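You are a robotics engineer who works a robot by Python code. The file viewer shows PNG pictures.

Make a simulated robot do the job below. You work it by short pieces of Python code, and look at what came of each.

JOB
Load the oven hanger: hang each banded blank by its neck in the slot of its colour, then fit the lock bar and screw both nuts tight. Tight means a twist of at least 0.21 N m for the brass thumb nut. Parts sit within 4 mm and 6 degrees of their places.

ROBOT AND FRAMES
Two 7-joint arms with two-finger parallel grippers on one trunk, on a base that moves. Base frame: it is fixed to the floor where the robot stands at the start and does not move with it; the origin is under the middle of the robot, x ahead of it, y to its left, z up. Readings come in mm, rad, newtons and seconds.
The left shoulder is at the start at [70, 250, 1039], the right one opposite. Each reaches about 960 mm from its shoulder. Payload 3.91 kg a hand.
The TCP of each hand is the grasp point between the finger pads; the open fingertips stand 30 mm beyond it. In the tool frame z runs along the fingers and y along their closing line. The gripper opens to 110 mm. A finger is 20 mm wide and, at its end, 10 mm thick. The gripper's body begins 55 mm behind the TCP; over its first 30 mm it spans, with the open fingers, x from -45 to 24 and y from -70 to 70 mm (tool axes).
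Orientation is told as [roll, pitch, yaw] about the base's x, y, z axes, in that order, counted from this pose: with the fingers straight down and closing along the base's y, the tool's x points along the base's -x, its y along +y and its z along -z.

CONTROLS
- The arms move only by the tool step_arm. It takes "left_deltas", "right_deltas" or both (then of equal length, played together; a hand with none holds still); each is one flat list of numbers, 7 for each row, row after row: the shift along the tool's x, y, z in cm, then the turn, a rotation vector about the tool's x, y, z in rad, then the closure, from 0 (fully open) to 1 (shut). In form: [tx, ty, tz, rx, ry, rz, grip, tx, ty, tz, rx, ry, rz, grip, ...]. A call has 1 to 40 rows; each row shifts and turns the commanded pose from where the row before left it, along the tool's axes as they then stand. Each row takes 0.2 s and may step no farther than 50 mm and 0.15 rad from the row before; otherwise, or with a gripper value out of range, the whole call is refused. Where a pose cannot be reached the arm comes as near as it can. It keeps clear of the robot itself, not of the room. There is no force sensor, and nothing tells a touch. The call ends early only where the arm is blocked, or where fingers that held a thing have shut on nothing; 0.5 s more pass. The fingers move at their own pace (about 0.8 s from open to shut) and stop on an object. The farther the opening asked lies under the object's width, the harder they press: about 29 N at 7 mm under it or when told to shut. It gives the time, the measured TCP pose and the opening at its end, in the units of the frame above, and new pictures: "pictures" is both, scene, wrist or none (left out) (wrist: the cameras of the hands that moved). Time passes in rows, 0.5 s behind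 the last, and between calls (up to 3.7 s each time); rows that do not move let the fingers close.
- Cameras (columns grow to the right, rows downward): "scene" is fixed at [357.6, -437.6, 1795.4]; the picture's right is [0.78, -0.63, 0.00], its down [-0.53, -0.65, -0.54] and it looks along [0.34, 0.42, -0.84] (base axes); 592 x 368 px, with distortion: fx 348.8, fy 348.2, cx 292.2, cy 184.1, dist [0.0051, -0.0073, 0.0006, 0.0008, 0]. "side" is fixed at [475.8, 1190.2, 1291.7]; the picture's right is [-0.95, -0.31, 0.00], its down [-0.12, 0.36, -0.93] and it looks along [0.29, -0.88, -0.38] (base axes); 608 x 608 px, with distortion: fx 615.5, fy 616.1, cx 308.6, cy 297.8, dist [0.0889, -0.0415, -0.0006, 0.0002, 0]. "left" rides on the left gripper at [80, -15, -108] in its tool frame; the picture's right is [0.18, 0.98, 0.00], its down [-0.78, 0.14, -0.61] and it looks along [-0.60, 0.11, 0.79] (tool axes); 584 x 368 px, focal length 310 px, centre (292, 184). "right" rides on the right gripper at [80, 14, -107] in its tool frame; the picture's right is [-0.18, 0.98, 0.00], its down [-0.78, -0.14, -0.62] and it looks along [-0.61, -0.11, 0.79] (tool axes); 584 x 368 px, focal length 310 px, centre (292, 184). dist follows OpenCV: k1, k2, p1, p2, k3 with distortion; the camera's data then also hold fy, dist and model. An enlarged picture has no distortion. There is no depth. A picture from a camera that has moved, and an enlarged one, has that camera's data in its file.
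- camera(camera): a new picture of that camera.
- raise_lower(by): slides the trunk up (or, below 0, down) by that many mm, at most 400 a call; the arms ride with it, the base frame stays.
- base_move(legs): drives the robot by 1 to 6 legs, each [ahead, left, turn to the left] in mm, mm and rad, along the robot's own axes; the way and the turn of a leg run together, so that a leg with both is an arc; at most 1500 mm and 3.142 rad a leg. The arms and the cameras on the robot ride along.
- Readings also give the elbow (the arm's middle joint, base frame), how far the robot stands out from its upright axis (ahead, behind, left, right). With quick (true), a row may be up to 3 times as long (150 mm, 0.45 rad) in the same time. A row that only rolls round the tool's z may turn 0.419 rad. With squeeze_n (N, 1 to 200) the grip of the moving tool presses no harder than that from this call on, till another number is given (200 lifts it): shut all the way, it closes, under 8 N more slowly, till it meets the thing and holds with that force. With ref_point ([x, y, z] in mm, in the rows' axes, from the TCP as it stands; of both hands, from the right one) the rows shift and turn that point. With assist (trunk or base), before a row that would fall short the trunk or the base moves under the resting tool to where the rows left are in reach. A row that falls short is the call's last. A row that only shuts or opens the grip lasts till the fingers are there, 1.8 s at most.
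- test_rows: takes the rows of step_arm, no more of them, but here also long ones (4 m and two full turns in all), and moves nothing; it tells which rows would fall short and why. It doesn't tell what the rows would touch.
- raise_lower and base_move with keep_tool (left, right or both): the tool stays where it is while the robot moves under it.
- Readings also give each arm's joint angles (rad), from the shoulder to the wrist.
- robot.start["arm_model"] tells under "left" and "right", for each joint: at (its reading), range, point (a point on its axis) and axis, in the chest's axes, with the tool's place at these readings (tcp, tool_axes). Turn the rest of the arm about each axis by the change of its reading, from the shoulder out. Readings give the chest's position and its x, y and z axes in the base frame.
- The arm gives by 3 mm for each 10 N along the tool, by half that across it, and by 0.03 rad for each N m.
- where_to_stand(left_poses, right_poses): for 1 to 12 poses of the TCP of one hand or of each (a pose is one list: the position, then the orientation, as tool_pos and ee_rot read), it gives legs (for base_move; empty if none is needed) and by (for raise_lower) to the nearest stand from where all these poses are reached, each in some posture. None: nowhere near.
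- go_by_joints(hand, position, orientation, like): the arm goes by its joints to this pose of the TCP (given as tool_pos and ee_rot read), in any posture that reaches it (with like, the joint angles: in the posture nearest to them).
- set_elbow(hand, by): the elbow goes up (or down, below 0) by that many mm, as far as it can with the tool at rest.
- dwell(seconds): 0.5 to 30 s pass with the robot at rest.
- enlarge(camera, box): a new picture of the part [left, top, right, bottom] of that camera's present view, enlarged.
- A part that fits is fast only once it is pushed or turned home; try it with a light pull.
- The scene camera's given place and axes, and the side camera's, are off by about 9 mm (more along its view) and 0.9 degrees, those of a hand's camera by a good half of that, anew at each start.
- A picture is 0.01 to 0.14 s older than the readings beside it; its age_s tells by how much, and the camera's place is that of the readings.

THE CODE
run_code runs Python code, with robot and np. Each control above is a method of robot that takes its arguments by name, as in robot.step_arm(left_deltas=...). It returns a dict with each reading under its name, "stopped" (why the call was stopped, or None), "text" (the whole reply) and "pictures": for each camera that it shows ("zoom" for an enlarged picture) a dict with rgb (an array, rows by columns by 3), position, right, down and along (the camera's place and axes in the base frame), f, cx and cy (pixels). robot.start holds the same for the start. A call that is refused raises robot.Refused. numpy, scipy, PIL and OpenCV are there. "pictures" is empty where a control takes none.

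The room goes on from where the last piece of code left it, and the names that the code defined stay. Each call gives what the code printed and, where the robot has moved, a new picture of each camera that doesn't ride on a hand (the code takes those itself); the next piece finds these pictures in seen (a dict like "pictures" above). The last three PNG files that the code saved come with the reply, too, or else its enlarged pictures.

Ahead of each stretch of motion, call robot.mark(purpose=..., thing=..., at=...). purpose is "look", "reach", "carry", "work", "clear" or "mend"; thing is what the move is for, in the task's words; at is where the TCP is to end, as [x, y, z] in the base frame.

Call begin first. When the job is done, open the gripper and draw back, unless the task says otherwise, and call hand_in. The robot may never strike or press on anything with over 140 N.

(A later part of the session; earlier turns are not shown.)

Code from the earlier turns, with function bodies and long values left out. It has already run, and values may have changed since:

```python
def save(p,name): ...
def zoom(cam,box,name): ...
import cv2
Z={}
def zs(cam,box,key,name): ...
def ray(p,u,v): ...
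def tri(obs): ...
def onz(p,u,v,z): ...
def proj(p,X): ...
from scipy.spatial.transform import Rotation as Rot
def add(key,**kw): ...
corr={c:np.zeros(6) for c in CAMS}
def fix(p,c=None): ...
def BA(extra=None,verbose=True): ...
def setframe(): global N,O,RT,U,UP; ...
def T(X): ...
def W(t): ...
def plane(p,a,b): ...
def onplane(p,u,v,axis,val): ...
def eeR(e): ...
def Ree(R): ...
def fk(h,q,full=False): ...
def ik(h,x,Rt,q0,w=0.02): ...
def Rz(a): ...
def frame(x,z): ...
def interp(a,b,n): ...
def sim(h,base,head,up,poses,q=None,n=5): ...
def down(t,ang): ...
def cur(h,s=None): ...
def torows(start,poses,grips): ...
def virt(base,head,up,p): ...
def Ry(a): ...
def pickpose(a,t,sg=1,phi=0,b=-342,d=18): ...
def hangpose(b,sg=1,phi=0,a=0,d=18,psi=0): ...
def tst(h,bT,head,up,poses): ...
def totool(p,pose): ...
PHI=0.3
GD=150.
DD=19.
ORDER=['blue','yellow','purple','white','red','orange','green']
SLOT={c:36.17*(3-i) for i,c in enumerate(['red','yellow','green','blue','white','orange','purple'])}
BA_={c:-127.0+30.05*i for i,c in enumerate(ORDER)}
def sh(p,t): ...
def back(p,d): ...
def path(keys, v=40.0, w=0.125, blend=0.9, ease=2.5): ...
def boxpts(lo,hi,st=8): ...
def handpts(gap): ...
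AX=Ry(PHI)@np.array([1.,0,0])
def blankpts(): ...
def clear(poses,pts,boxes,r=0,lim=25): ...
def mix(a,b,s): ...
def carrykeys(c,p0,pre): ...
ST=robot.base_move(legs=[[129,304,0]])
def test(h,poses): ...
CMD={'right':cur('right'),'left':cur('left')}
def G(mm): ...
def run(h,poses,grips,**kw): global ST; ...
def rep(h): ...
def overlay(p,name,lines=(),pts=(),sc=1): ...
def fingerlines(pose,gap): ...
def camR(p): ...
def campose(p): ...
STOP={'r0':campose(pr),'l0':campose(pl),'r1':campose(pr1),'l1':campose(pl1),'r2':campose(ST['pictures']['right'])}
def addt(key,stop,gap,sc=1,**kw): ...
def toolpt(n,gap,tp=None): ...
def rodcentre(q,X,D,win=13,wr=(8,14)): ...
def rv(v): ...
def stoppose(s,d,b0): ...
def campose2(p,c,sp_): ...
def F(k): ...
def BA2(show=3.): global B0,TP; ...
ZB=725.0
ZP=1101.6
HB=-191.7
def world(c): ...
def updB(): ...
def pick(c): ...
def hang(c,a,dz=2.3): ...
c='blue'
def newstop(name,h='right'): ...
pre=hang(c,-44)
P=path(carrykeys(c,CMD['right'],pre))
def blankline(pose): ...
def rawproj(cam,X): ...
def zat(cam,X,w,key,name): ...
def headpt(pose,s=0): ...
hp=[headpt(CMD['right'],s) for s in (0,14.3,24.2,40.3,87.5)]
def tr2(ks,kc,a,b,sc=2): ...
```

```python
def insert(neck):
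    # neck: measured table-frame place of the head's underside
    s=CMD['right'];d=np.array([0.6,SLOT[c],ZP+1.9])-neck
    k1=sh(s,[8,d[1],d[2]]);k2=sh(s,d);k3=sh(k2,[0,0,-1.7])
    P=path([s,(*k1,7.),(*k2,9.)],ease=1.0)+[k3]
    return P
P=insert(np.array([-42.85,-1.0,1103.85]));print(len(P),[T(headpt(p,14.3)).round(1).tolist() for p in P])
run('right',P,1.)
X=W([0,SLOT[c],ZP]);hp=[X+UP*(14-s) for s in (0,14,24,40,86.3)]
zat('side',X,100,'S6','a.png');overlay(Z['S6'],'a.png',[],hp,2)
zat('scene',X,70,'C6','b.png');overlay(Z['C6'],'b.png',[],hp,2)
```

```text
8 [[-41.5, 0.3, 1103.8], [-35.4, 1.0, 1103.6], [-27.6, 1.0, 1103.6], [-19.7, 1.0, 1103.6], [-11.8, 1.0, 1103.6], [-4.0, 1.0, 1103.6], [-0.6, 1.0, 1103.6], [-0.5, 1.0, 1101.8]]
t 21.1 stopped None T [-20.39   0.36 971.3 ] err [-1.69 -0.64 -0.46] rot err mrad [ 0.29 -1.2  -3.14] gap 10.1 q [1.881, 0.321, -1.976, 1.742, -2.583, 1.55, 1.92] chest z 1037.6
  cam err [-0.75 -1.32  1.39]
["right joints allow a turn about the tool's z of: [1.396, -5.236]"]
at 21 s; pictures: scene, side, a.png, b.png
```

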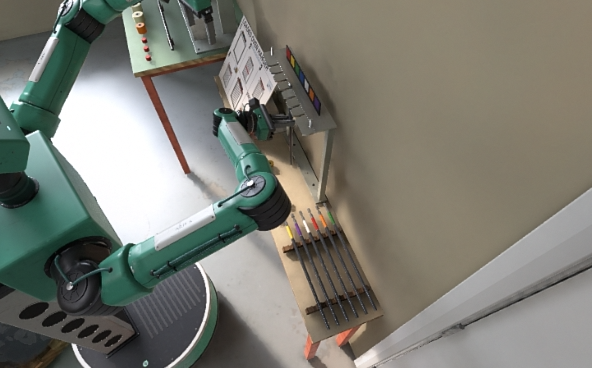

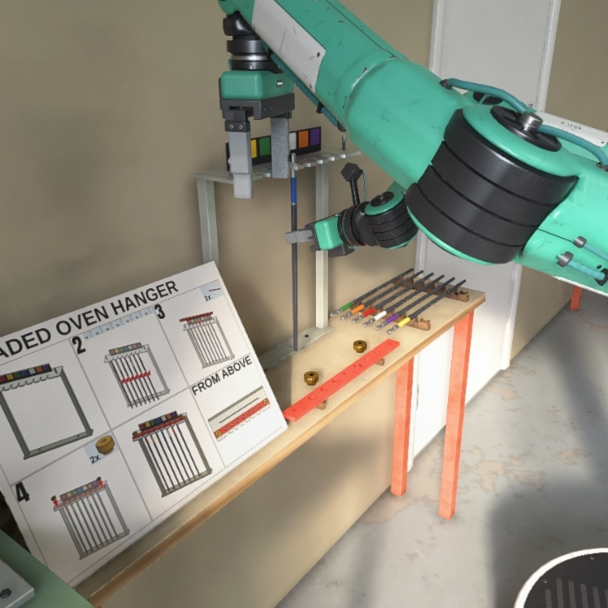

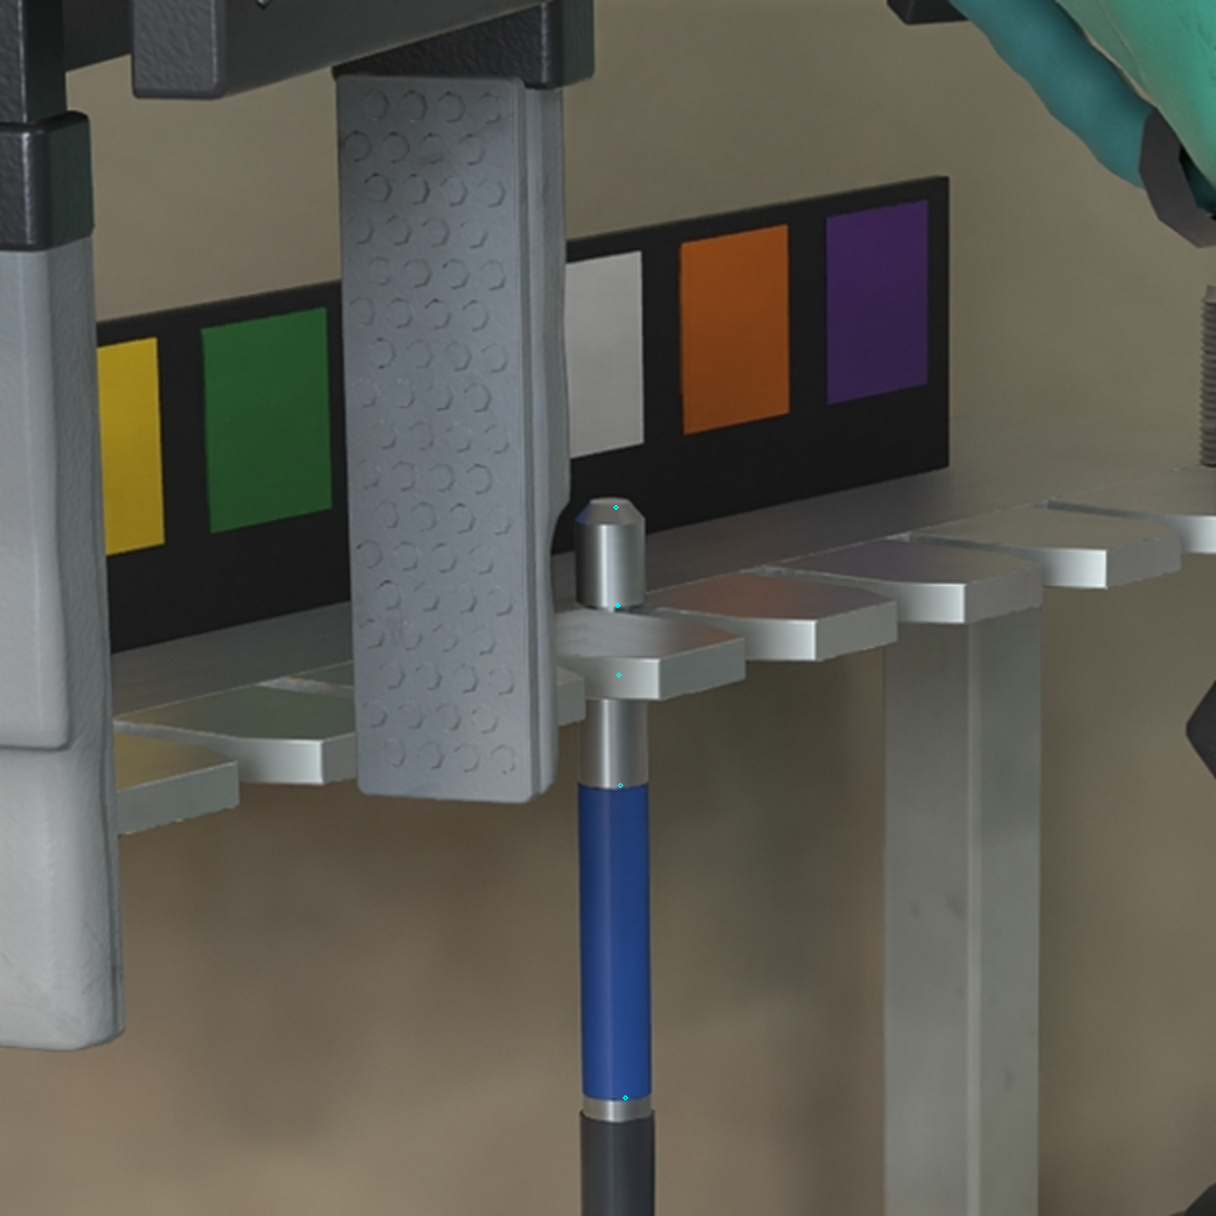

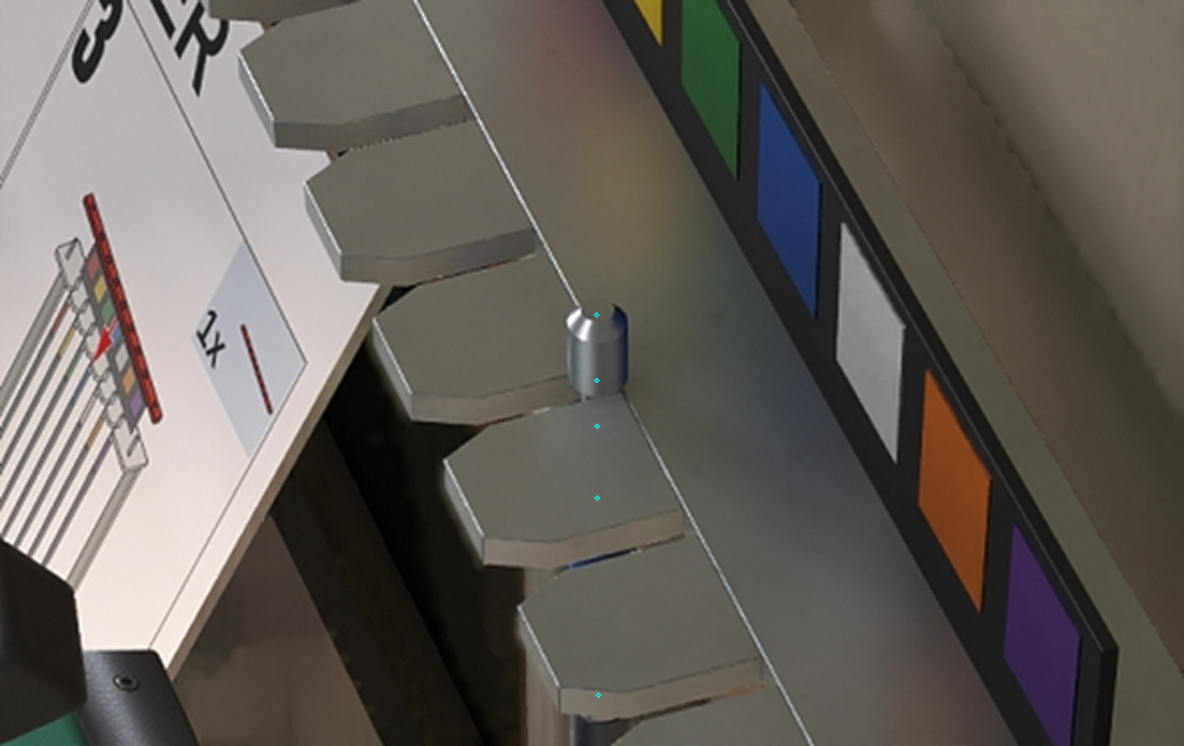

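```python
newstop('r6')
print(tr2('S6','C6',(609,502),(598,309)))
def release_and_next(prev,nxt,gap=20):
    s=CMD['right'];p0=pick(nxt);ts=T(s[0]);k3=back(p0,80);t3=T(k3[0])
    k1=sh(s,[-45,0,0])
    k2=(W([min(-105,t3[0]),(ts[1]+t3[1])/2,915]),mix(s,p0,.5))
    P=path([s,(*k1,25.),k2,k3,(*back(p0,25),25.)])
    cl=clear(P,handpts(gap),world(nxt));tx=test('right',P);print(len(P),cl,tx)
    assert tx.startswith('every') and all(v[0]>3 for v in cl.values())
    robot.mark(purpose='clear',thing=prev+' banded blank',at=k1[0].tolist())
    run('right',[s],G(gap))
    robot.mark(purpose='reach',thing=nxt+' banded blank',at=p0[0].tolist())
    run('right',P,G(gap))
def offsets(c):
    # where the blank lies across the fingers, from the hand picture, with the hand at its commanded pose
    p=ST['pictures']['right'];q=dict(p);o,R=campose2(p,corr['right'],CMD['right']);q['position']=o;q['right'],q['down'],q['along']=R.T
    for d in ORDER[ORDER.index(c):][:3]:
        o=[]
        for s in (100,120,128,135,142,150,170):
            r=rodcentre(q,W([BA_[d],HB-s,ZB]),U)
            if r and r[0][1]<190 and not(235<r[0][0]<372 and r[0][1]>112): o.append((s,round(r[1],1),round(r[2],1)))
        print(d,np.array(o).tolist())
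    return q
def overlayq(q,name,lines=(),pts=(),sc=1):
    q=dict(q);q['cam']='none';corr['none']=np.zeros(6);overlay(q,name,lines,pts,sc)
def showpre(c):
    q=offsets(c)
    overlayq(q,'a.png',[[W([BA_[d],b,ZB]) for b in np.linspace(-200,-570,9)] for d in ORDER[ORDER.index(c):]]+fingerlines(pick(c),20),[W([BA_[d],HB-86.3,ZB+5.3]) for d in ORDER],2)
release_and_next('blue','yellow');c='yellow'
newstop('r7');showpre(c)
X=W([0,SLOT['blue'],ZP]);hp=[X+UP*(14-s) for s in (0,14,24,40,86.3)]
zat('side',X,100,'S7','b.png');overlay(Z['S7'],'b.png',[],hp,1)
```

```text
(array([   0.66,    0.45, 1116.13]), [0.1, 0.1])
23 {'blue': (3.5, 0), 'purple': (10.1, 22)} every row is in reach
t 21.8 stopped None T [-20.65   0.17 970.5 ] err [-1.94 -0.83 -1.26] rot err mrad [-1.18 -1.2  -3.92] gap 19.9 q [1.88, 0.319, -1.976, 1.74, -2.583, 1.55, 1.92] chest z 1037.6
  cam err [-0.92 -0.22  0.79]
["right joints allow a turn about the tool's z of: [1.396, -5.236]"]
t 27.5 stopped None T [-102.94 -327.26  764.2 ] err [-0.02  1.44 -2.36] rot err mrad [ 3.43 -2.17  3.1 ] gap 19.9 q [1.85, 0.953, -2.187, 1.948, -1.789, 1.403, -0.202] chest z 1038.1
  cam err [0.48 1.07 0.85]
["right joints allow a turn about the tool's z of: [3.142, -2.793]"]
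yellow [[100.0, -1.2, 9.1], [120.0, -1.1, 10.2], [128.0, -1.2, 10.0], [135.0, -1.1, 9.4]]
purple [[100.0, -0.9, 9.5], [120.0, -1.1, 10.4], [128.0, -1.1, 10.1], [135.0, -1.0, 10.0], [142.0, -1.0, 9.6]]
white [[120.0, -0.9, 10.1], [128.0, -0.8, 10.4], [135.0, -0.5, 9.7], [142.0, -0.5, 9.6], [150.0, -0.5, 9.3], [170.0, -0.4, 9.3]]
at 28 s; pictures: scene, side, a.png, b.png
```

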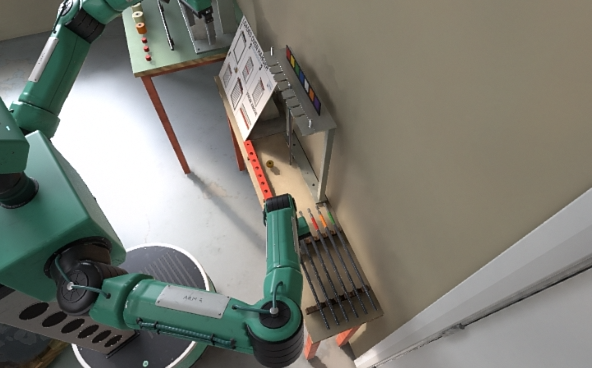

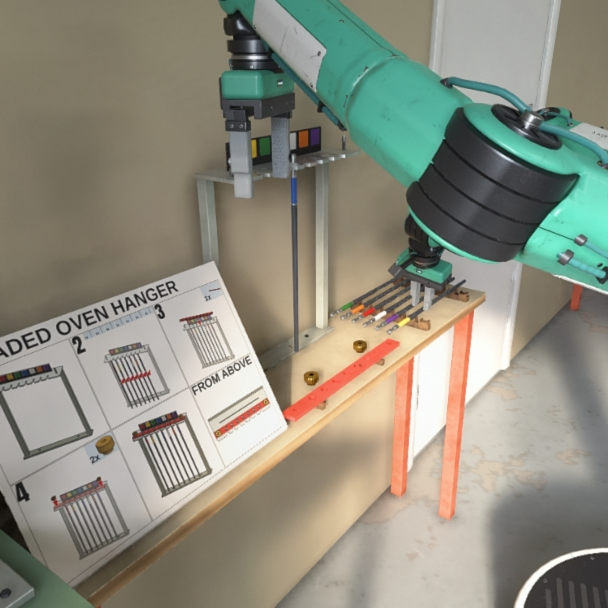

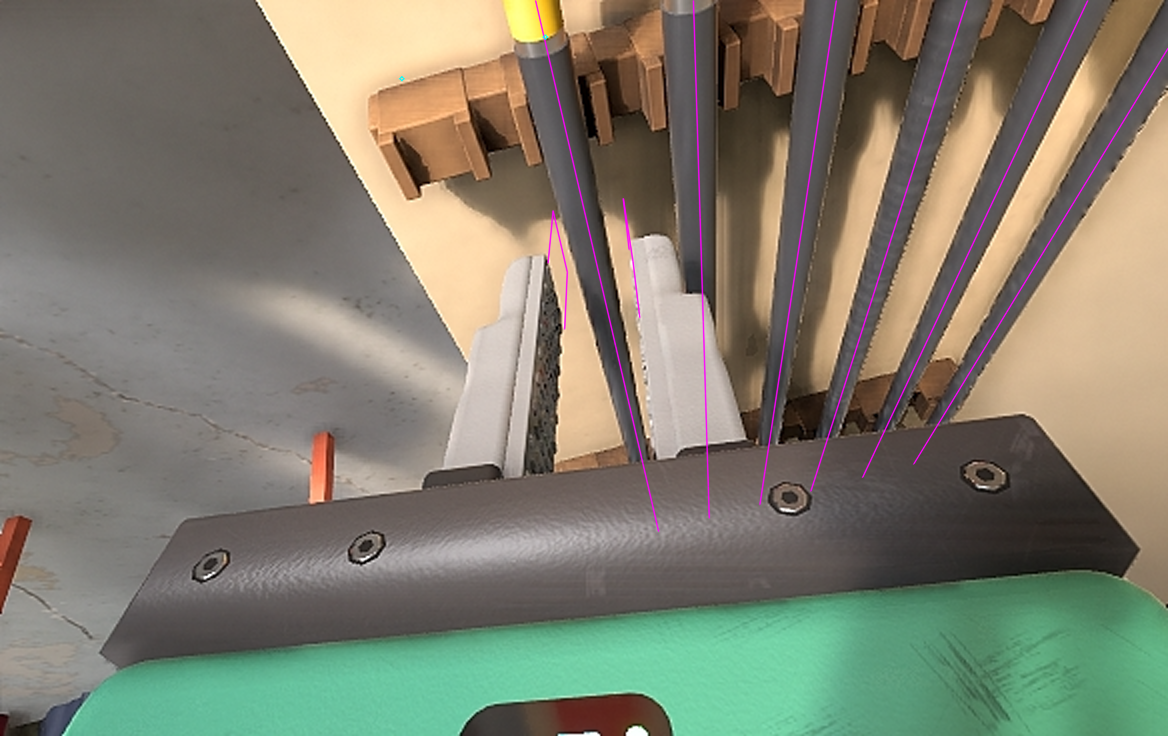

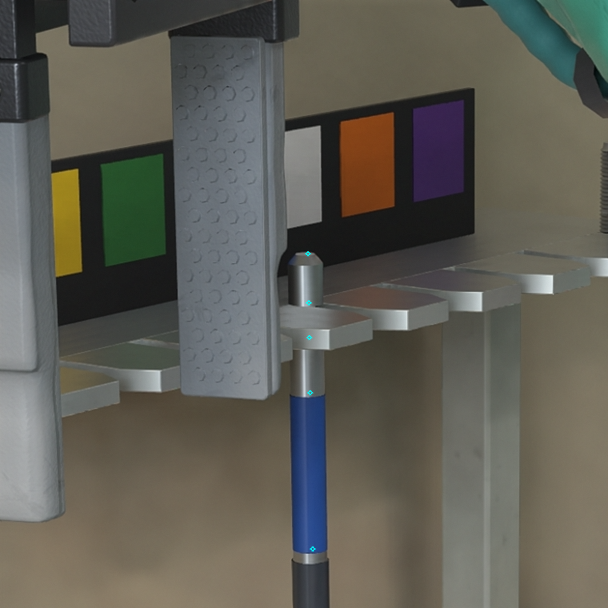

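```python
ZP=1101.1
def hang(c,a,dz=2.1):
    R=frame([0,0,1],[1,0,0])@Ry(-PHI); return W([a,SLOT[c]+0.8,ZP+14.3+dz-GD])-R[:,2]*DD,R
def grasp_and_carry(c,da=0,gap=20):
    p0=pick(c);p0=(p0[0]+p0[1][:,1]*da,p0[1])
    P=path([CMD['right'],(*back(p0,18),14.),(*p0,14.)],ease=1.2)
    run('right',P+[p0],[G(gap)]*len(P)+[1.])
    assert 9<ST['right_finger_gap']<11.5 and not ST['stopped']
    P=path(carrykeys(c,CMD['right'],hang(c,-44)))
    c1,c2,tx=clear(P,handpts(11),world(c)),clear(P[3:],blankpts(),world(c),6),test('right',P);print(len(P),c1,c2,tx)
    assert tx.startswith('every') and all(v[0]>2 for v in list(c1.values())+list(c2.values()))
    robot.mark(purpose='carry',thing=c+' banded blank',at=hang(c,0)[0].tolist())
    run('right',P,1.)
    hp=[headpt(CMD['right'],s) for s in (0.3,14.3,24.2,40.3,86.6)]
    zat('side',hp[2],100,'Sx','a.png');overlay(Z['Sx'],'a.png',[],hp,2)
    zat('scene',hp[2],70,'Cx','b.png');overlay(Z['Cx'],'b.png',[],hp,2)
    print('pred side',[(2*proj(F('Sx'),X)).round().tolist() for X in hp]);print('pred scene',[(2*proj(F('Cx'),X)).round().tolist() for X in hp])
grasp_and_carry(c,-1.0)
```

```text
t 29.1 stopped None T [ -99.92 -336.68  743.3 ] err [ 0.42 -0.6   0.5 ] rot err mrad [ 4.43 -2.21  2.1 ] gap 9.7 q [1.773, 0.979, -2.143, 1.929, -1.84, 1.4, -0.218] chest z 1038.6
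  cam err [ 1.55 -0.97  1.51]
["right joints allow a turn about the tool's z of: [3.316, -2.793]"]
23 {'table': (10.5, 0), 'purple': (9.1, 0)} {'plate': (7.5, 19), 'nB': (17.0, 18)} every row is in reach
t 34.7 stopped None T [-61.97  71.63 972.3 ] err [ 0.18 -1.51 -0.81] rot err mrad [-4.43 -0.25  5.58] gap 9.7 q [1.878, 0.134, -1.953, 1.649, -2.512, 1.621, 1.95] chest z 1036.6
  cam err [ 0.52 -1.35  1.14]
["right joints allow a turn about the tool's z of: [1.222, -5.236]"]
pred side [[616.0, 432.0], [618.0, 537.0], [619.0, 611.0], [622.0, 730.0], [629.0, 1064.0]]
pred scene [[592.0, 268.0], [597.0, 334.0], [600.0, 380.0], [606.0, 453.0], [620.0, 654.0]]
at 35 s; pictures: scene, side, a.png, b.png
```

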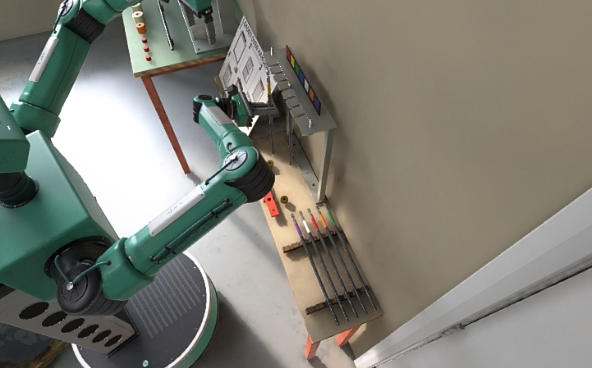

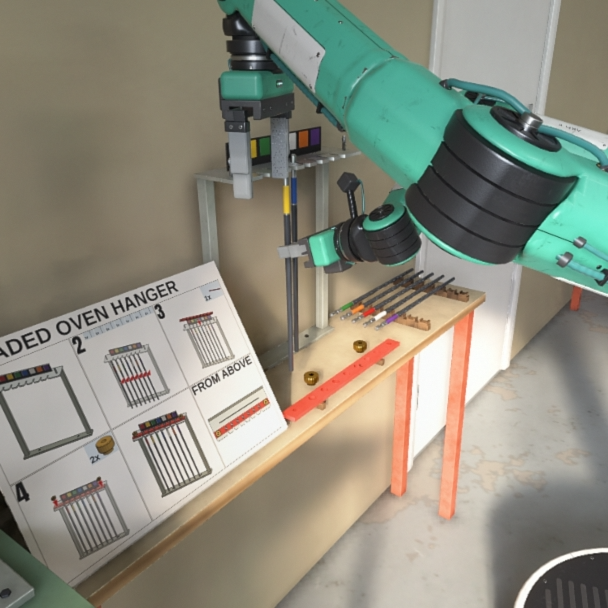

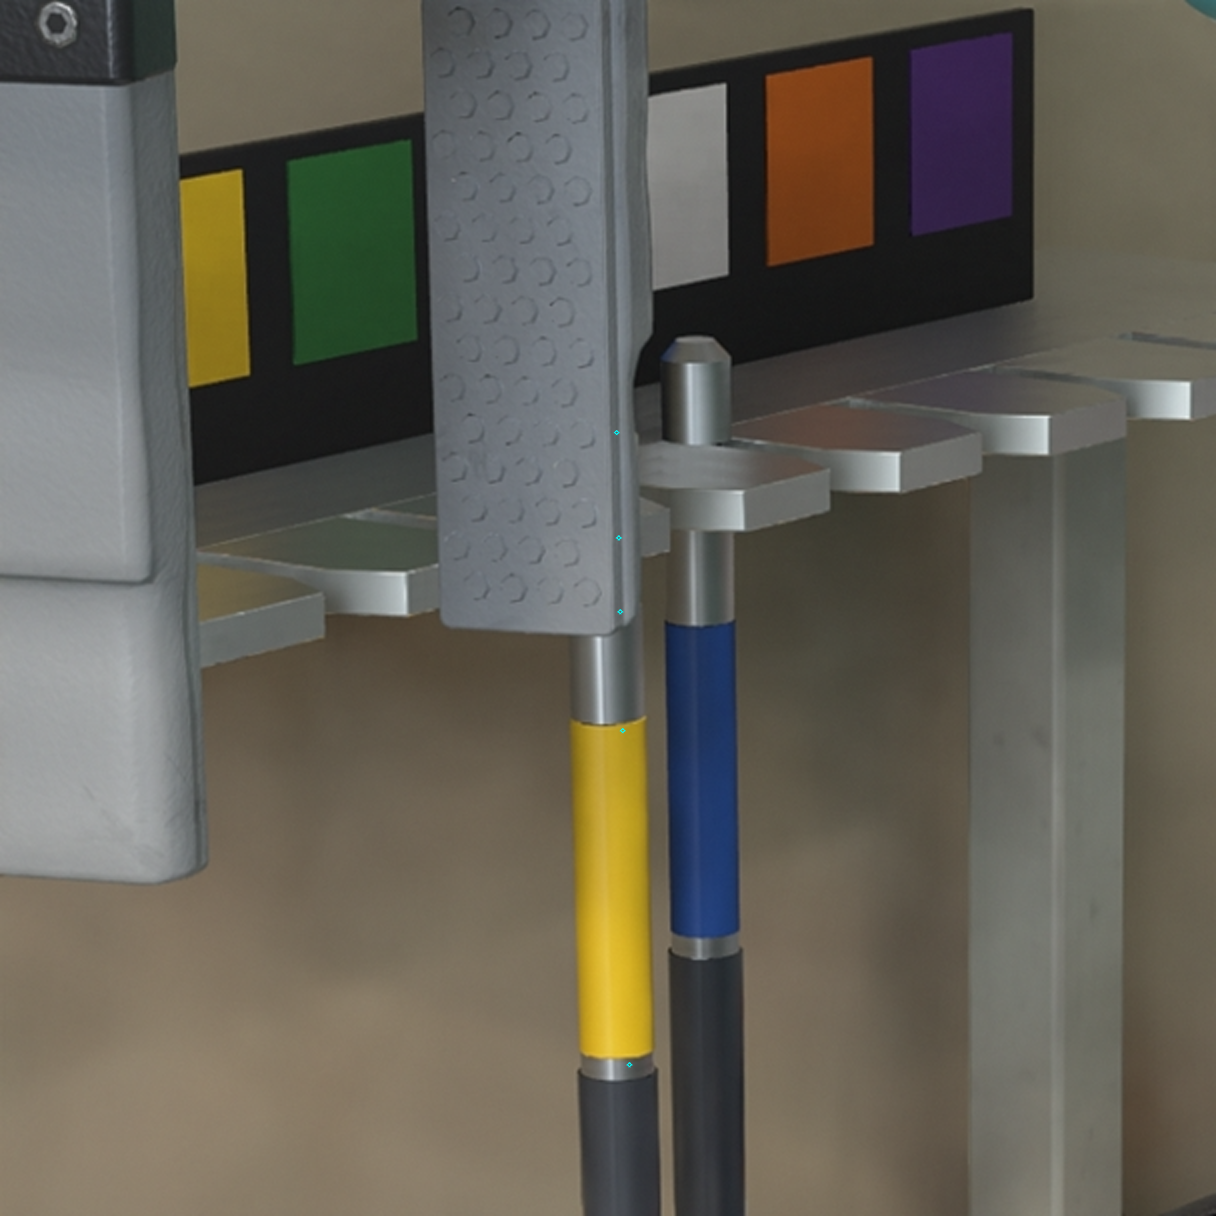

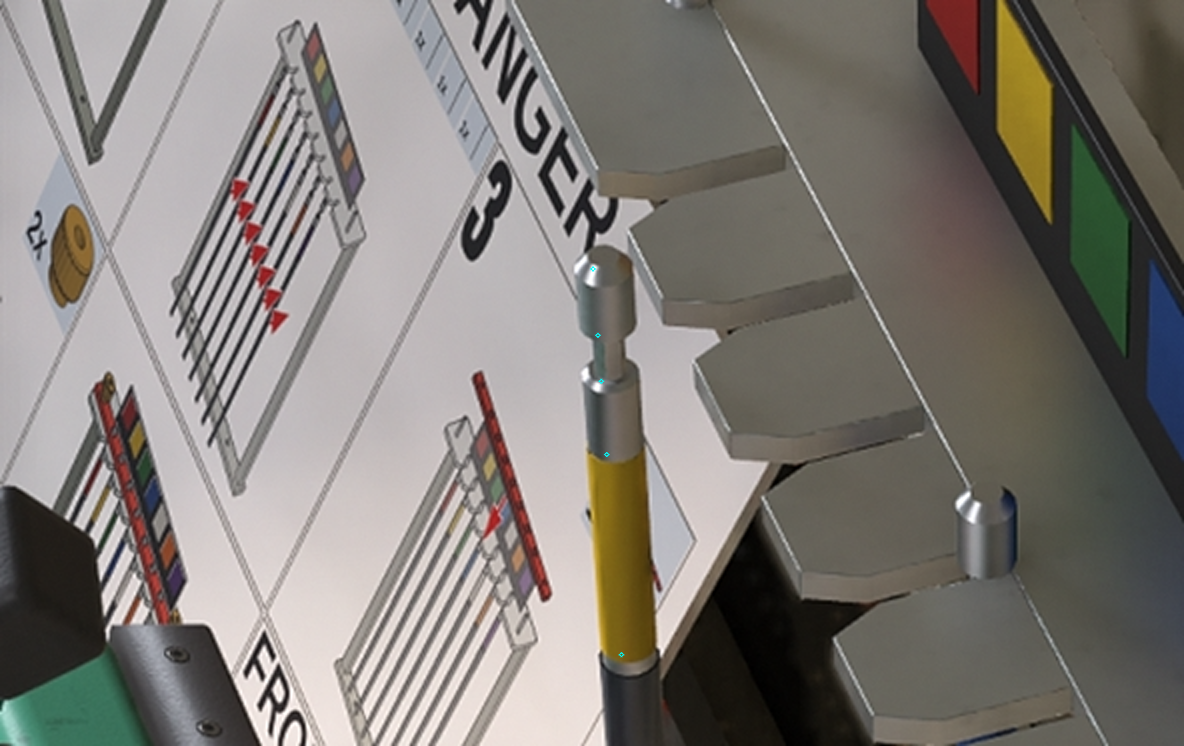

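```python
bt=tr2('Sx','Cx',(608,718),(615,447));bb=tr2('Sx','Cx',(617,1052),(629,645));print(bt,bb)
print(tr2('S5','C5',(615,717),(614,455)))
print(onplane(F('Cx'),603/2,257/2,2,bt[0][2]+39.9))
```

```text
(array([ -42.  ,   73.2 , 1078.31]), [0.3, 0.3]) (array([ -42.17,   73.3 , 1032.26]), [0.1, 0.1])
(array([ -42.85,   -1.44, 1077.7 ]), [0.4, 0.4])
[ -41.72   73.86 1118.21]
at 35 s; pictures: none, as the robot has not moved
```

```python
def insert(neck):
    s=CMD['right'];d=np.array([0.8,SLOT[c]+.2,ZP+1.8])-np.array(neck)
    k1=sh(s,[8,d[1],d[2]]);k2=sh(s,d);k3=sh(k2,[0,0,-1.8])
    run('right',path([s,(*k1,7.),(*k2,9.)],ease=1.0)+[k3],1.)
    X=W([0,SLOT[c],ZP]);hp=[X+UP*(14-s) for s in (0,14,24,40,86.3)]
    zat('side',X,100,'Sy','a.png');overlay(Z['Sy'],'a.png',[],hp,1)
    zat('scene',X,70,'Cy','b.png');overlay(Z['Cy'],'b.png',[],hp[:2],1)
insert([-41.9,73.3,1104.4])
```

```text
t 36.7 stopped None T [-19.21  71.5  970.6 ] err [ 0.24 -0.88  0.79] rot err mrad [-4.13 -0.24  4.53] gap 9.7 q [1.857, 0.15, -1.963, 1.552, -2.538, 1.529, 1.899] chest z 1036.6
  cam err [-0.75 -1.49  2.14]
["right joints allow a turn about the tool's z of: [1.396, -5.236]"]
at 37 s; pictures: scene, side, a.png, b.png
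```

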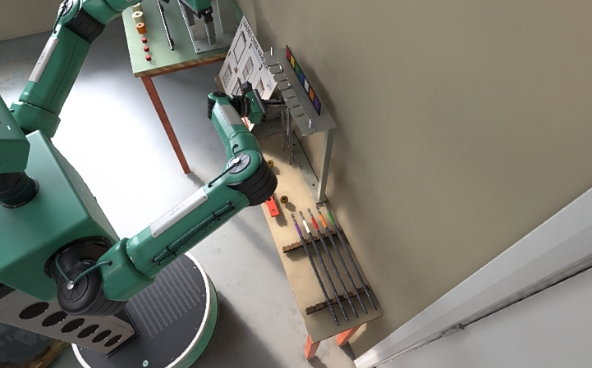

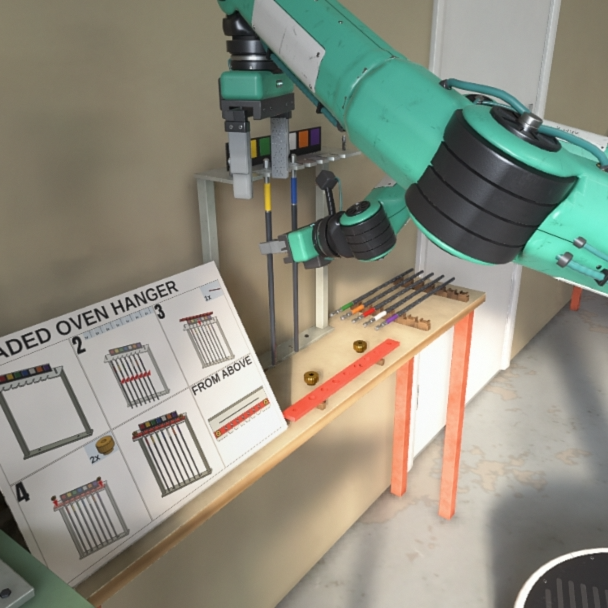

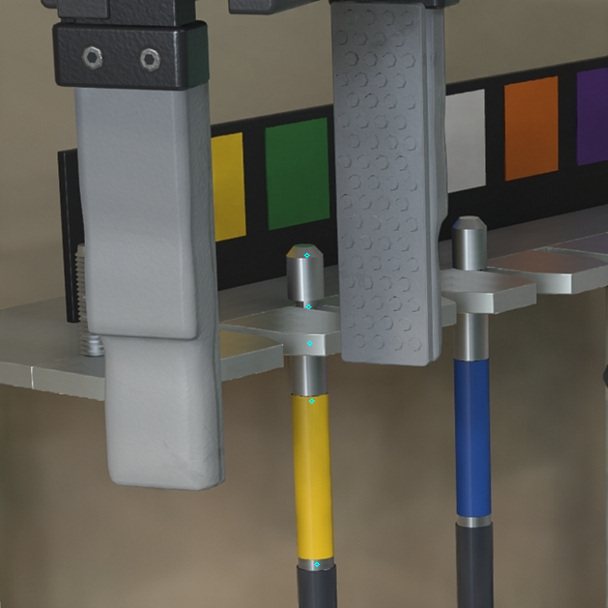

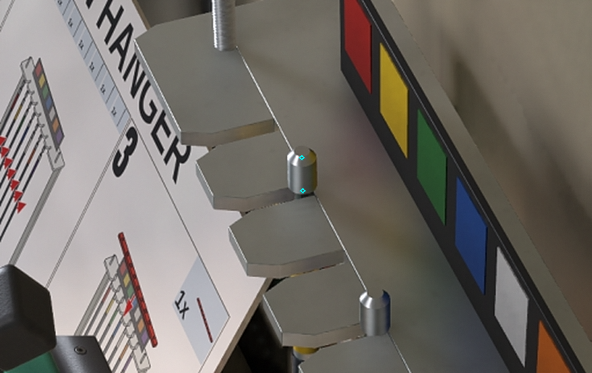

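```python
def release_and_next(prev,nxt,gap=20,dz=0):
    s=sh(CMD['right'],[0,0,dz]);p0=pick(nxt);ts=T(s[0]);k3=back(p0,80);t3=T(k3[0])
    k1=sh(s,[-45,0,0])
    k2=(W([min(-105,t3[0]),(ts[1]+t3[1])/2,915]),mix(s,p0,.5))
    P=path([s,(*k1,25.),k2,k3,(*back(p0,25),25.)])
    cl=clear(P,handpts(gap),world(nxt));tx=test('right',P);print(len(P),cl,tx)
    assert tx.startswith('every') and all(v[0]>2 for v in cl.values())
    robot.mark(purpose='clear',thing=prev+' banded blank',at=k1[0].tolist())
    run('right',*(([s,s],[1.,G(gap)]) if dz else ([s],G(gap))))
    robot.mark(purpose='reach',thing=nxt+' banded blank',at=p0[0].tolist())
    run('right',P,G(gap))
    showpre(nxt)
    X=W([0,SLOT[prev],ZP]);hp=[W([0,SLOT[d],ZP+14]) for d in ORDER]
    zat('side',X,100,'Sy','b.png');overlay(Z['Sy'],'b.png',[],hp,1)
    zat('scene',X,70,'Cy','c.png');overlay(Z['Cy'],'c.png',[],hp,1)
release_and_next('yellow','purple',dz=-1.5);c='purple'
```

```text
23 {'yellow': (4.5, 1), 'white': (10.0, 22)} every row is in reach
t 37.3 stopped None T [-20.51  71.26 969.4 ] err [-1.06 -1.12  1.09] rot err mrad [ 2.36 -0.21  5.55] gap 19.8 q [1.852, 0.152, -1.963, 1.553, -2.545, 1.529, 1.908] chest z 1036.7
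  cam err [-0.93 -2.51  1.44]
["right joints allow a turn about the tool's z of: [1.396, -5.236]"]
t 42.9 stopped None T [ -72.6  -329.42  764.8 ] err [ 0.17 -0.73 -1.76] rot err mrad [-0.39  1.84  2.93] gap 19.8 q [1.827, 0.937, -2.155, 1.854, -1.773, 1.405, -0.281] chest z 1039.7
  cam err [-0.01 -2.19 -0.55]
["right joints allow a turn about the tool's z of: [3.316, -2.618]"]
purple [[100.0, -1.2, 9.5], [120.0, -1.3, 9.7], [128.0, -1.2, 9.4], [135.0, -1.0, 9.0]]
white [[100.0, -1.2, 9.7], [120.0, -1.4, 10.0], [128.0, -1.5, 10.0], [135.0, -1.5, 9.7], [142.0, -1.4, 9.5]]
red [[120.0, -1.3, 10.3], [128.0, -1.1, 9.7], [135.0, -1.1, 9.3], [142.0, -1.0, 9.1], [150.0, -1.1, 8.9], [170.0, -1.0, 9.2]]
at 43 s; pictures: scene, side, a.png, b.png, c.png
```

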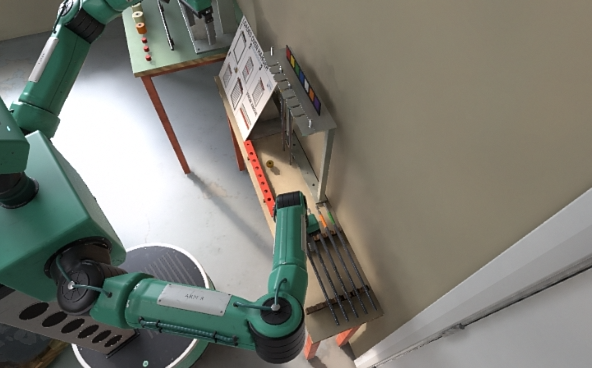

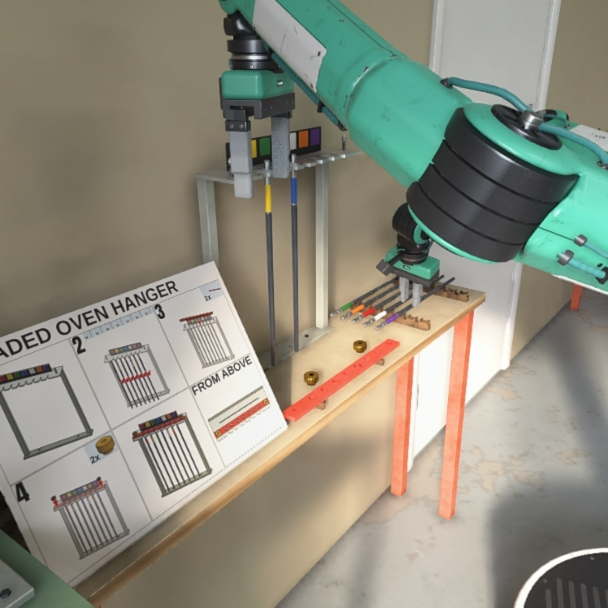

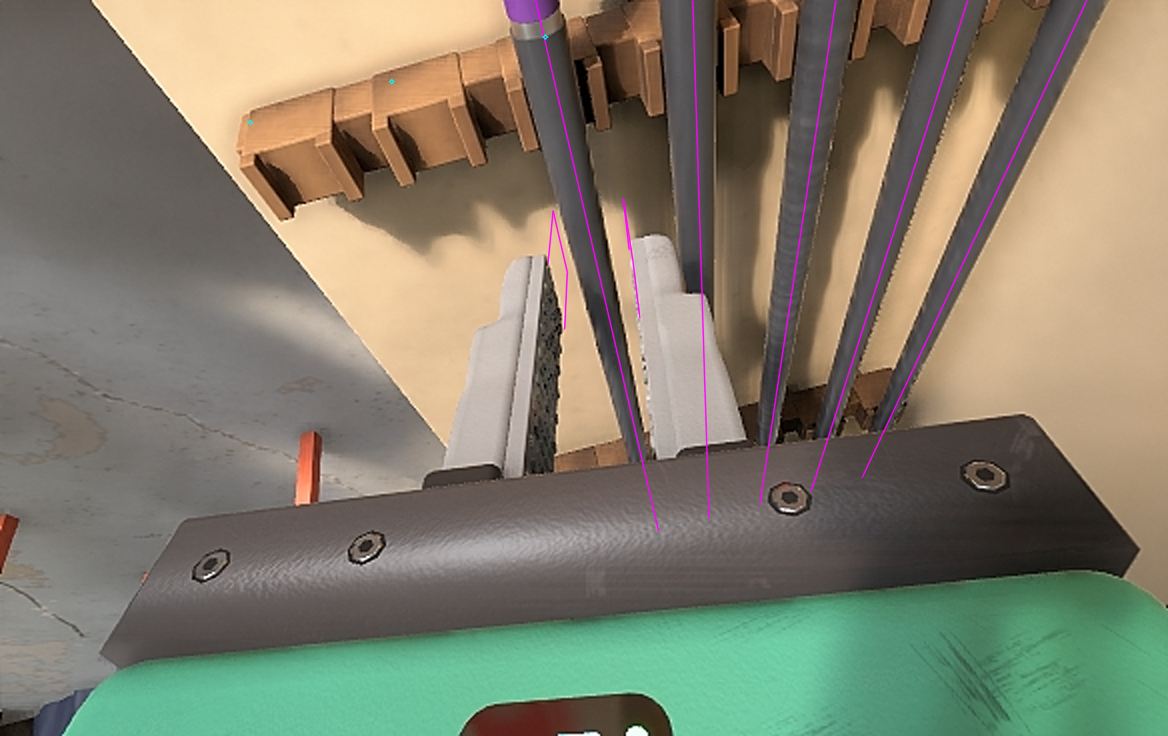

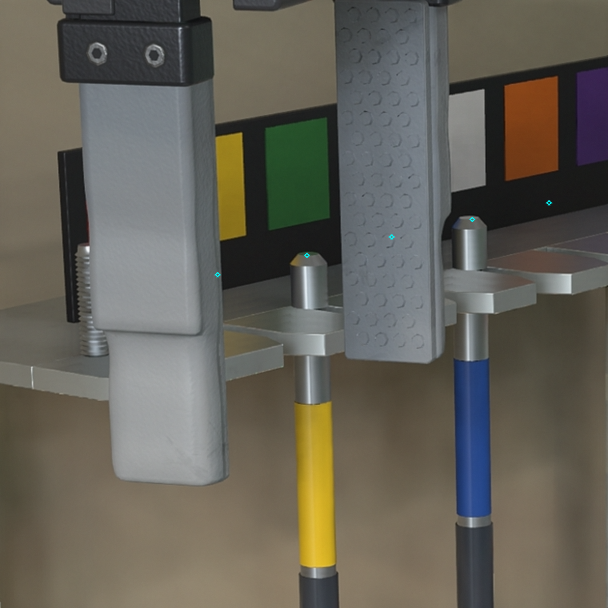

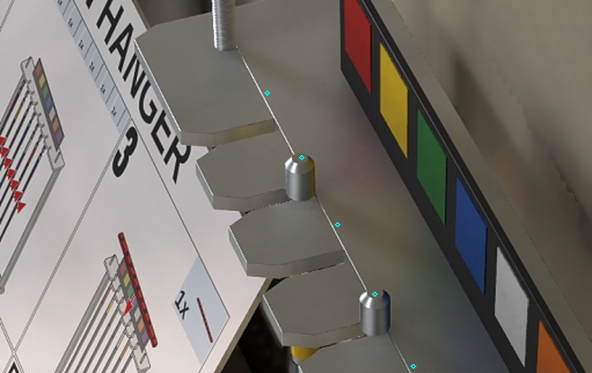

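```python
grasp_and_carry(c,-1.2)
```

```text
t 44.5 stopped None T [ -70.29 -337.09  745.1 ] err [ 0.1  -1.    2.33] rot err mrad [-0.31  3.75  2.35] gap 9.9 q [1.789, 0.939, -2.164, 1.836, -1.803, 1.372, -0.281] chest z 1039.7
  cam err [ 1.09 -2.48  3.84]
["right joints allow a turn about the tool's z of: [3.316, -2.618]"]
23 {'table': (10.5, 0), 'white': (9.1, 0)} {'plate': (7.5, 19), 'nA': (12.3, 18)} every row is in reach
t 49.7 stopped None T [ -61.6 -108.5  973.1] err [ 0.55 -0.79 -0.01] rot err mrad [-5.87 -2.26  0.79] gap 9.9 q [1.88, 0.602, -1.946, 2.086, -2.677, 1.655, 1.899] chest z 1038.5
  cam err [-0.27 -1.87  1.84]
["right joints allow a turn about the tool's z of: [1.396, -5.411]"]
pred side [[621.0, 450.0], [619.0, 544.0], [618.0, 610.0], [616.0, 717.0], [611.0, 1016.0]]
pred scene [[602.0, 275.0], [603.0, 338.0], [604.0, 382.0], [604.0, 452.0], [606.0, 642.0]]
at 50 s; pictures: scene, side, a.png, b.png
```

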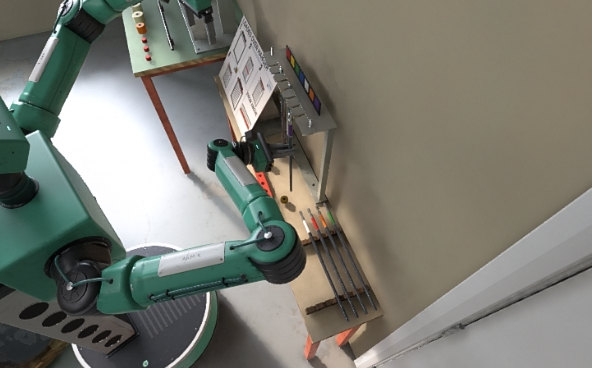

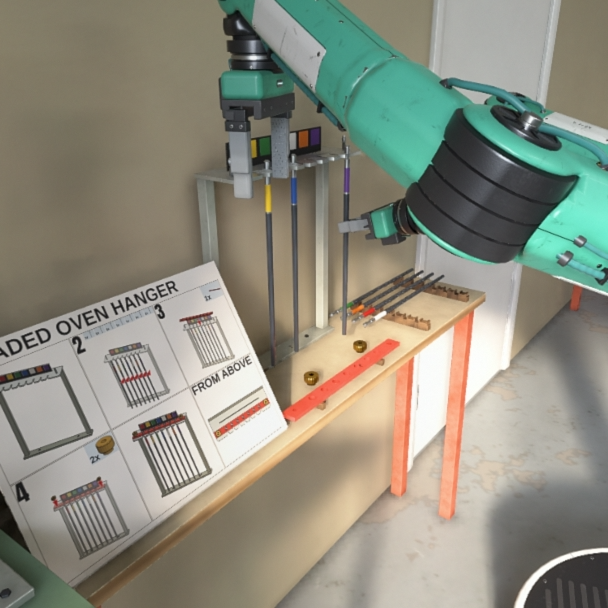

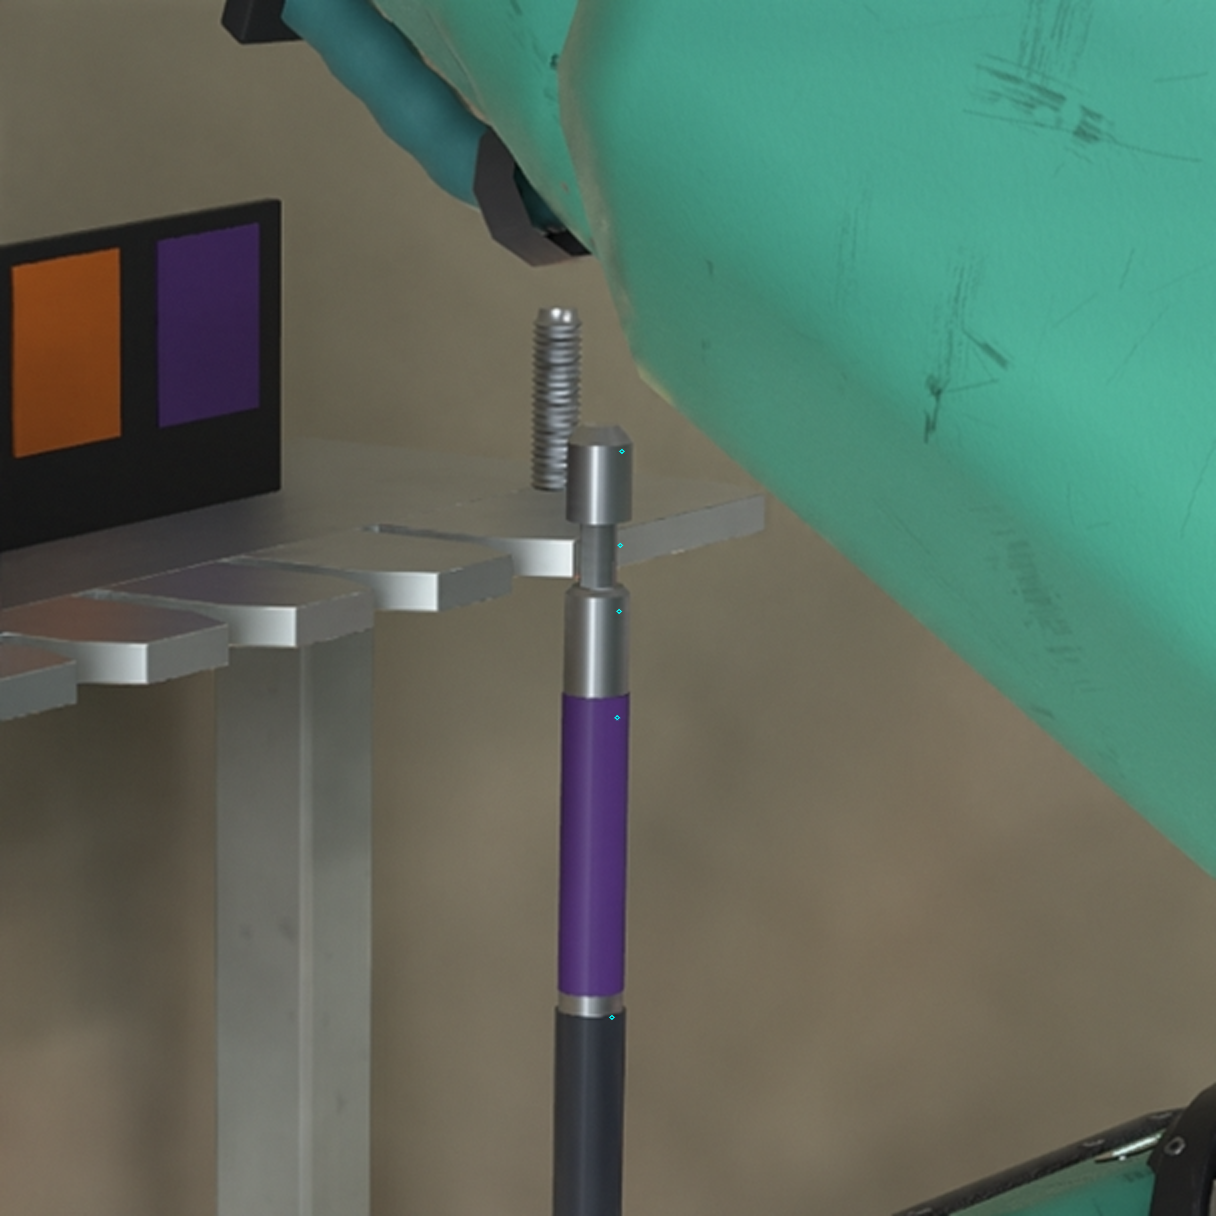

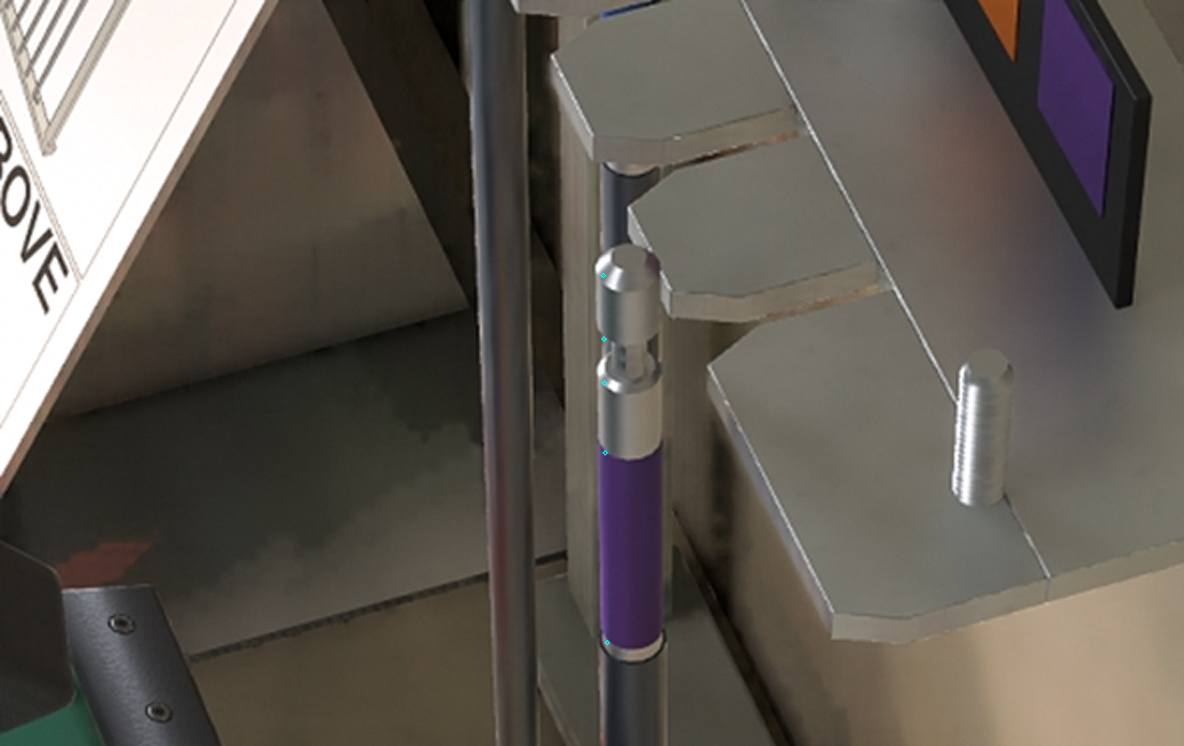

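```python
def neckfrom(top=None,under=None,bt=None,bb=None):
    E=[]
    for m,dz in ((top,-14.0),(under,0),(bt,26.1),(bb,72.2)):
        if m: X,e=tr2('Sx','Cx',*m);E.append(X+[0,0,dz]);print(E[-1],e)
    E=np.array(E);assert np.ptp(E[:,2])<1.0
    n=E.mean(0);assert abs(n[1]-SLOT[c])<5 and abs(n[2]-ZP-2)<6
    return n
insert(neckfrom(((601,429),(628,256)),((599,521),(629,325)),((596,693),(630,440))))
```

```text
[ -39.97 -108.11 1106.01] [0.1, 0.1]
[ -39.85 -108.75 1105.97] [0.3, 0.3]
[ -39.8  -108.88 1106.05] [0.4, 0.4]
t 51.5 stopped None T [ -21.54 -107.23  968.5 ] err [-0.06  0.21  0.29] rot err mrad [-5.83 -4.26 -1.21] gap 9.9 q [1.868, 0.607, -1.962, 1.981, -2.7, 1.553, 1.868] chest z 1038.7
  cam err [ 0.09 -0.33  1.05]
["right joints allow a turn about the tool's z of: [1.396, -5.236]"]
at 51 s; pictures: scene, side, a.png, b.png
```

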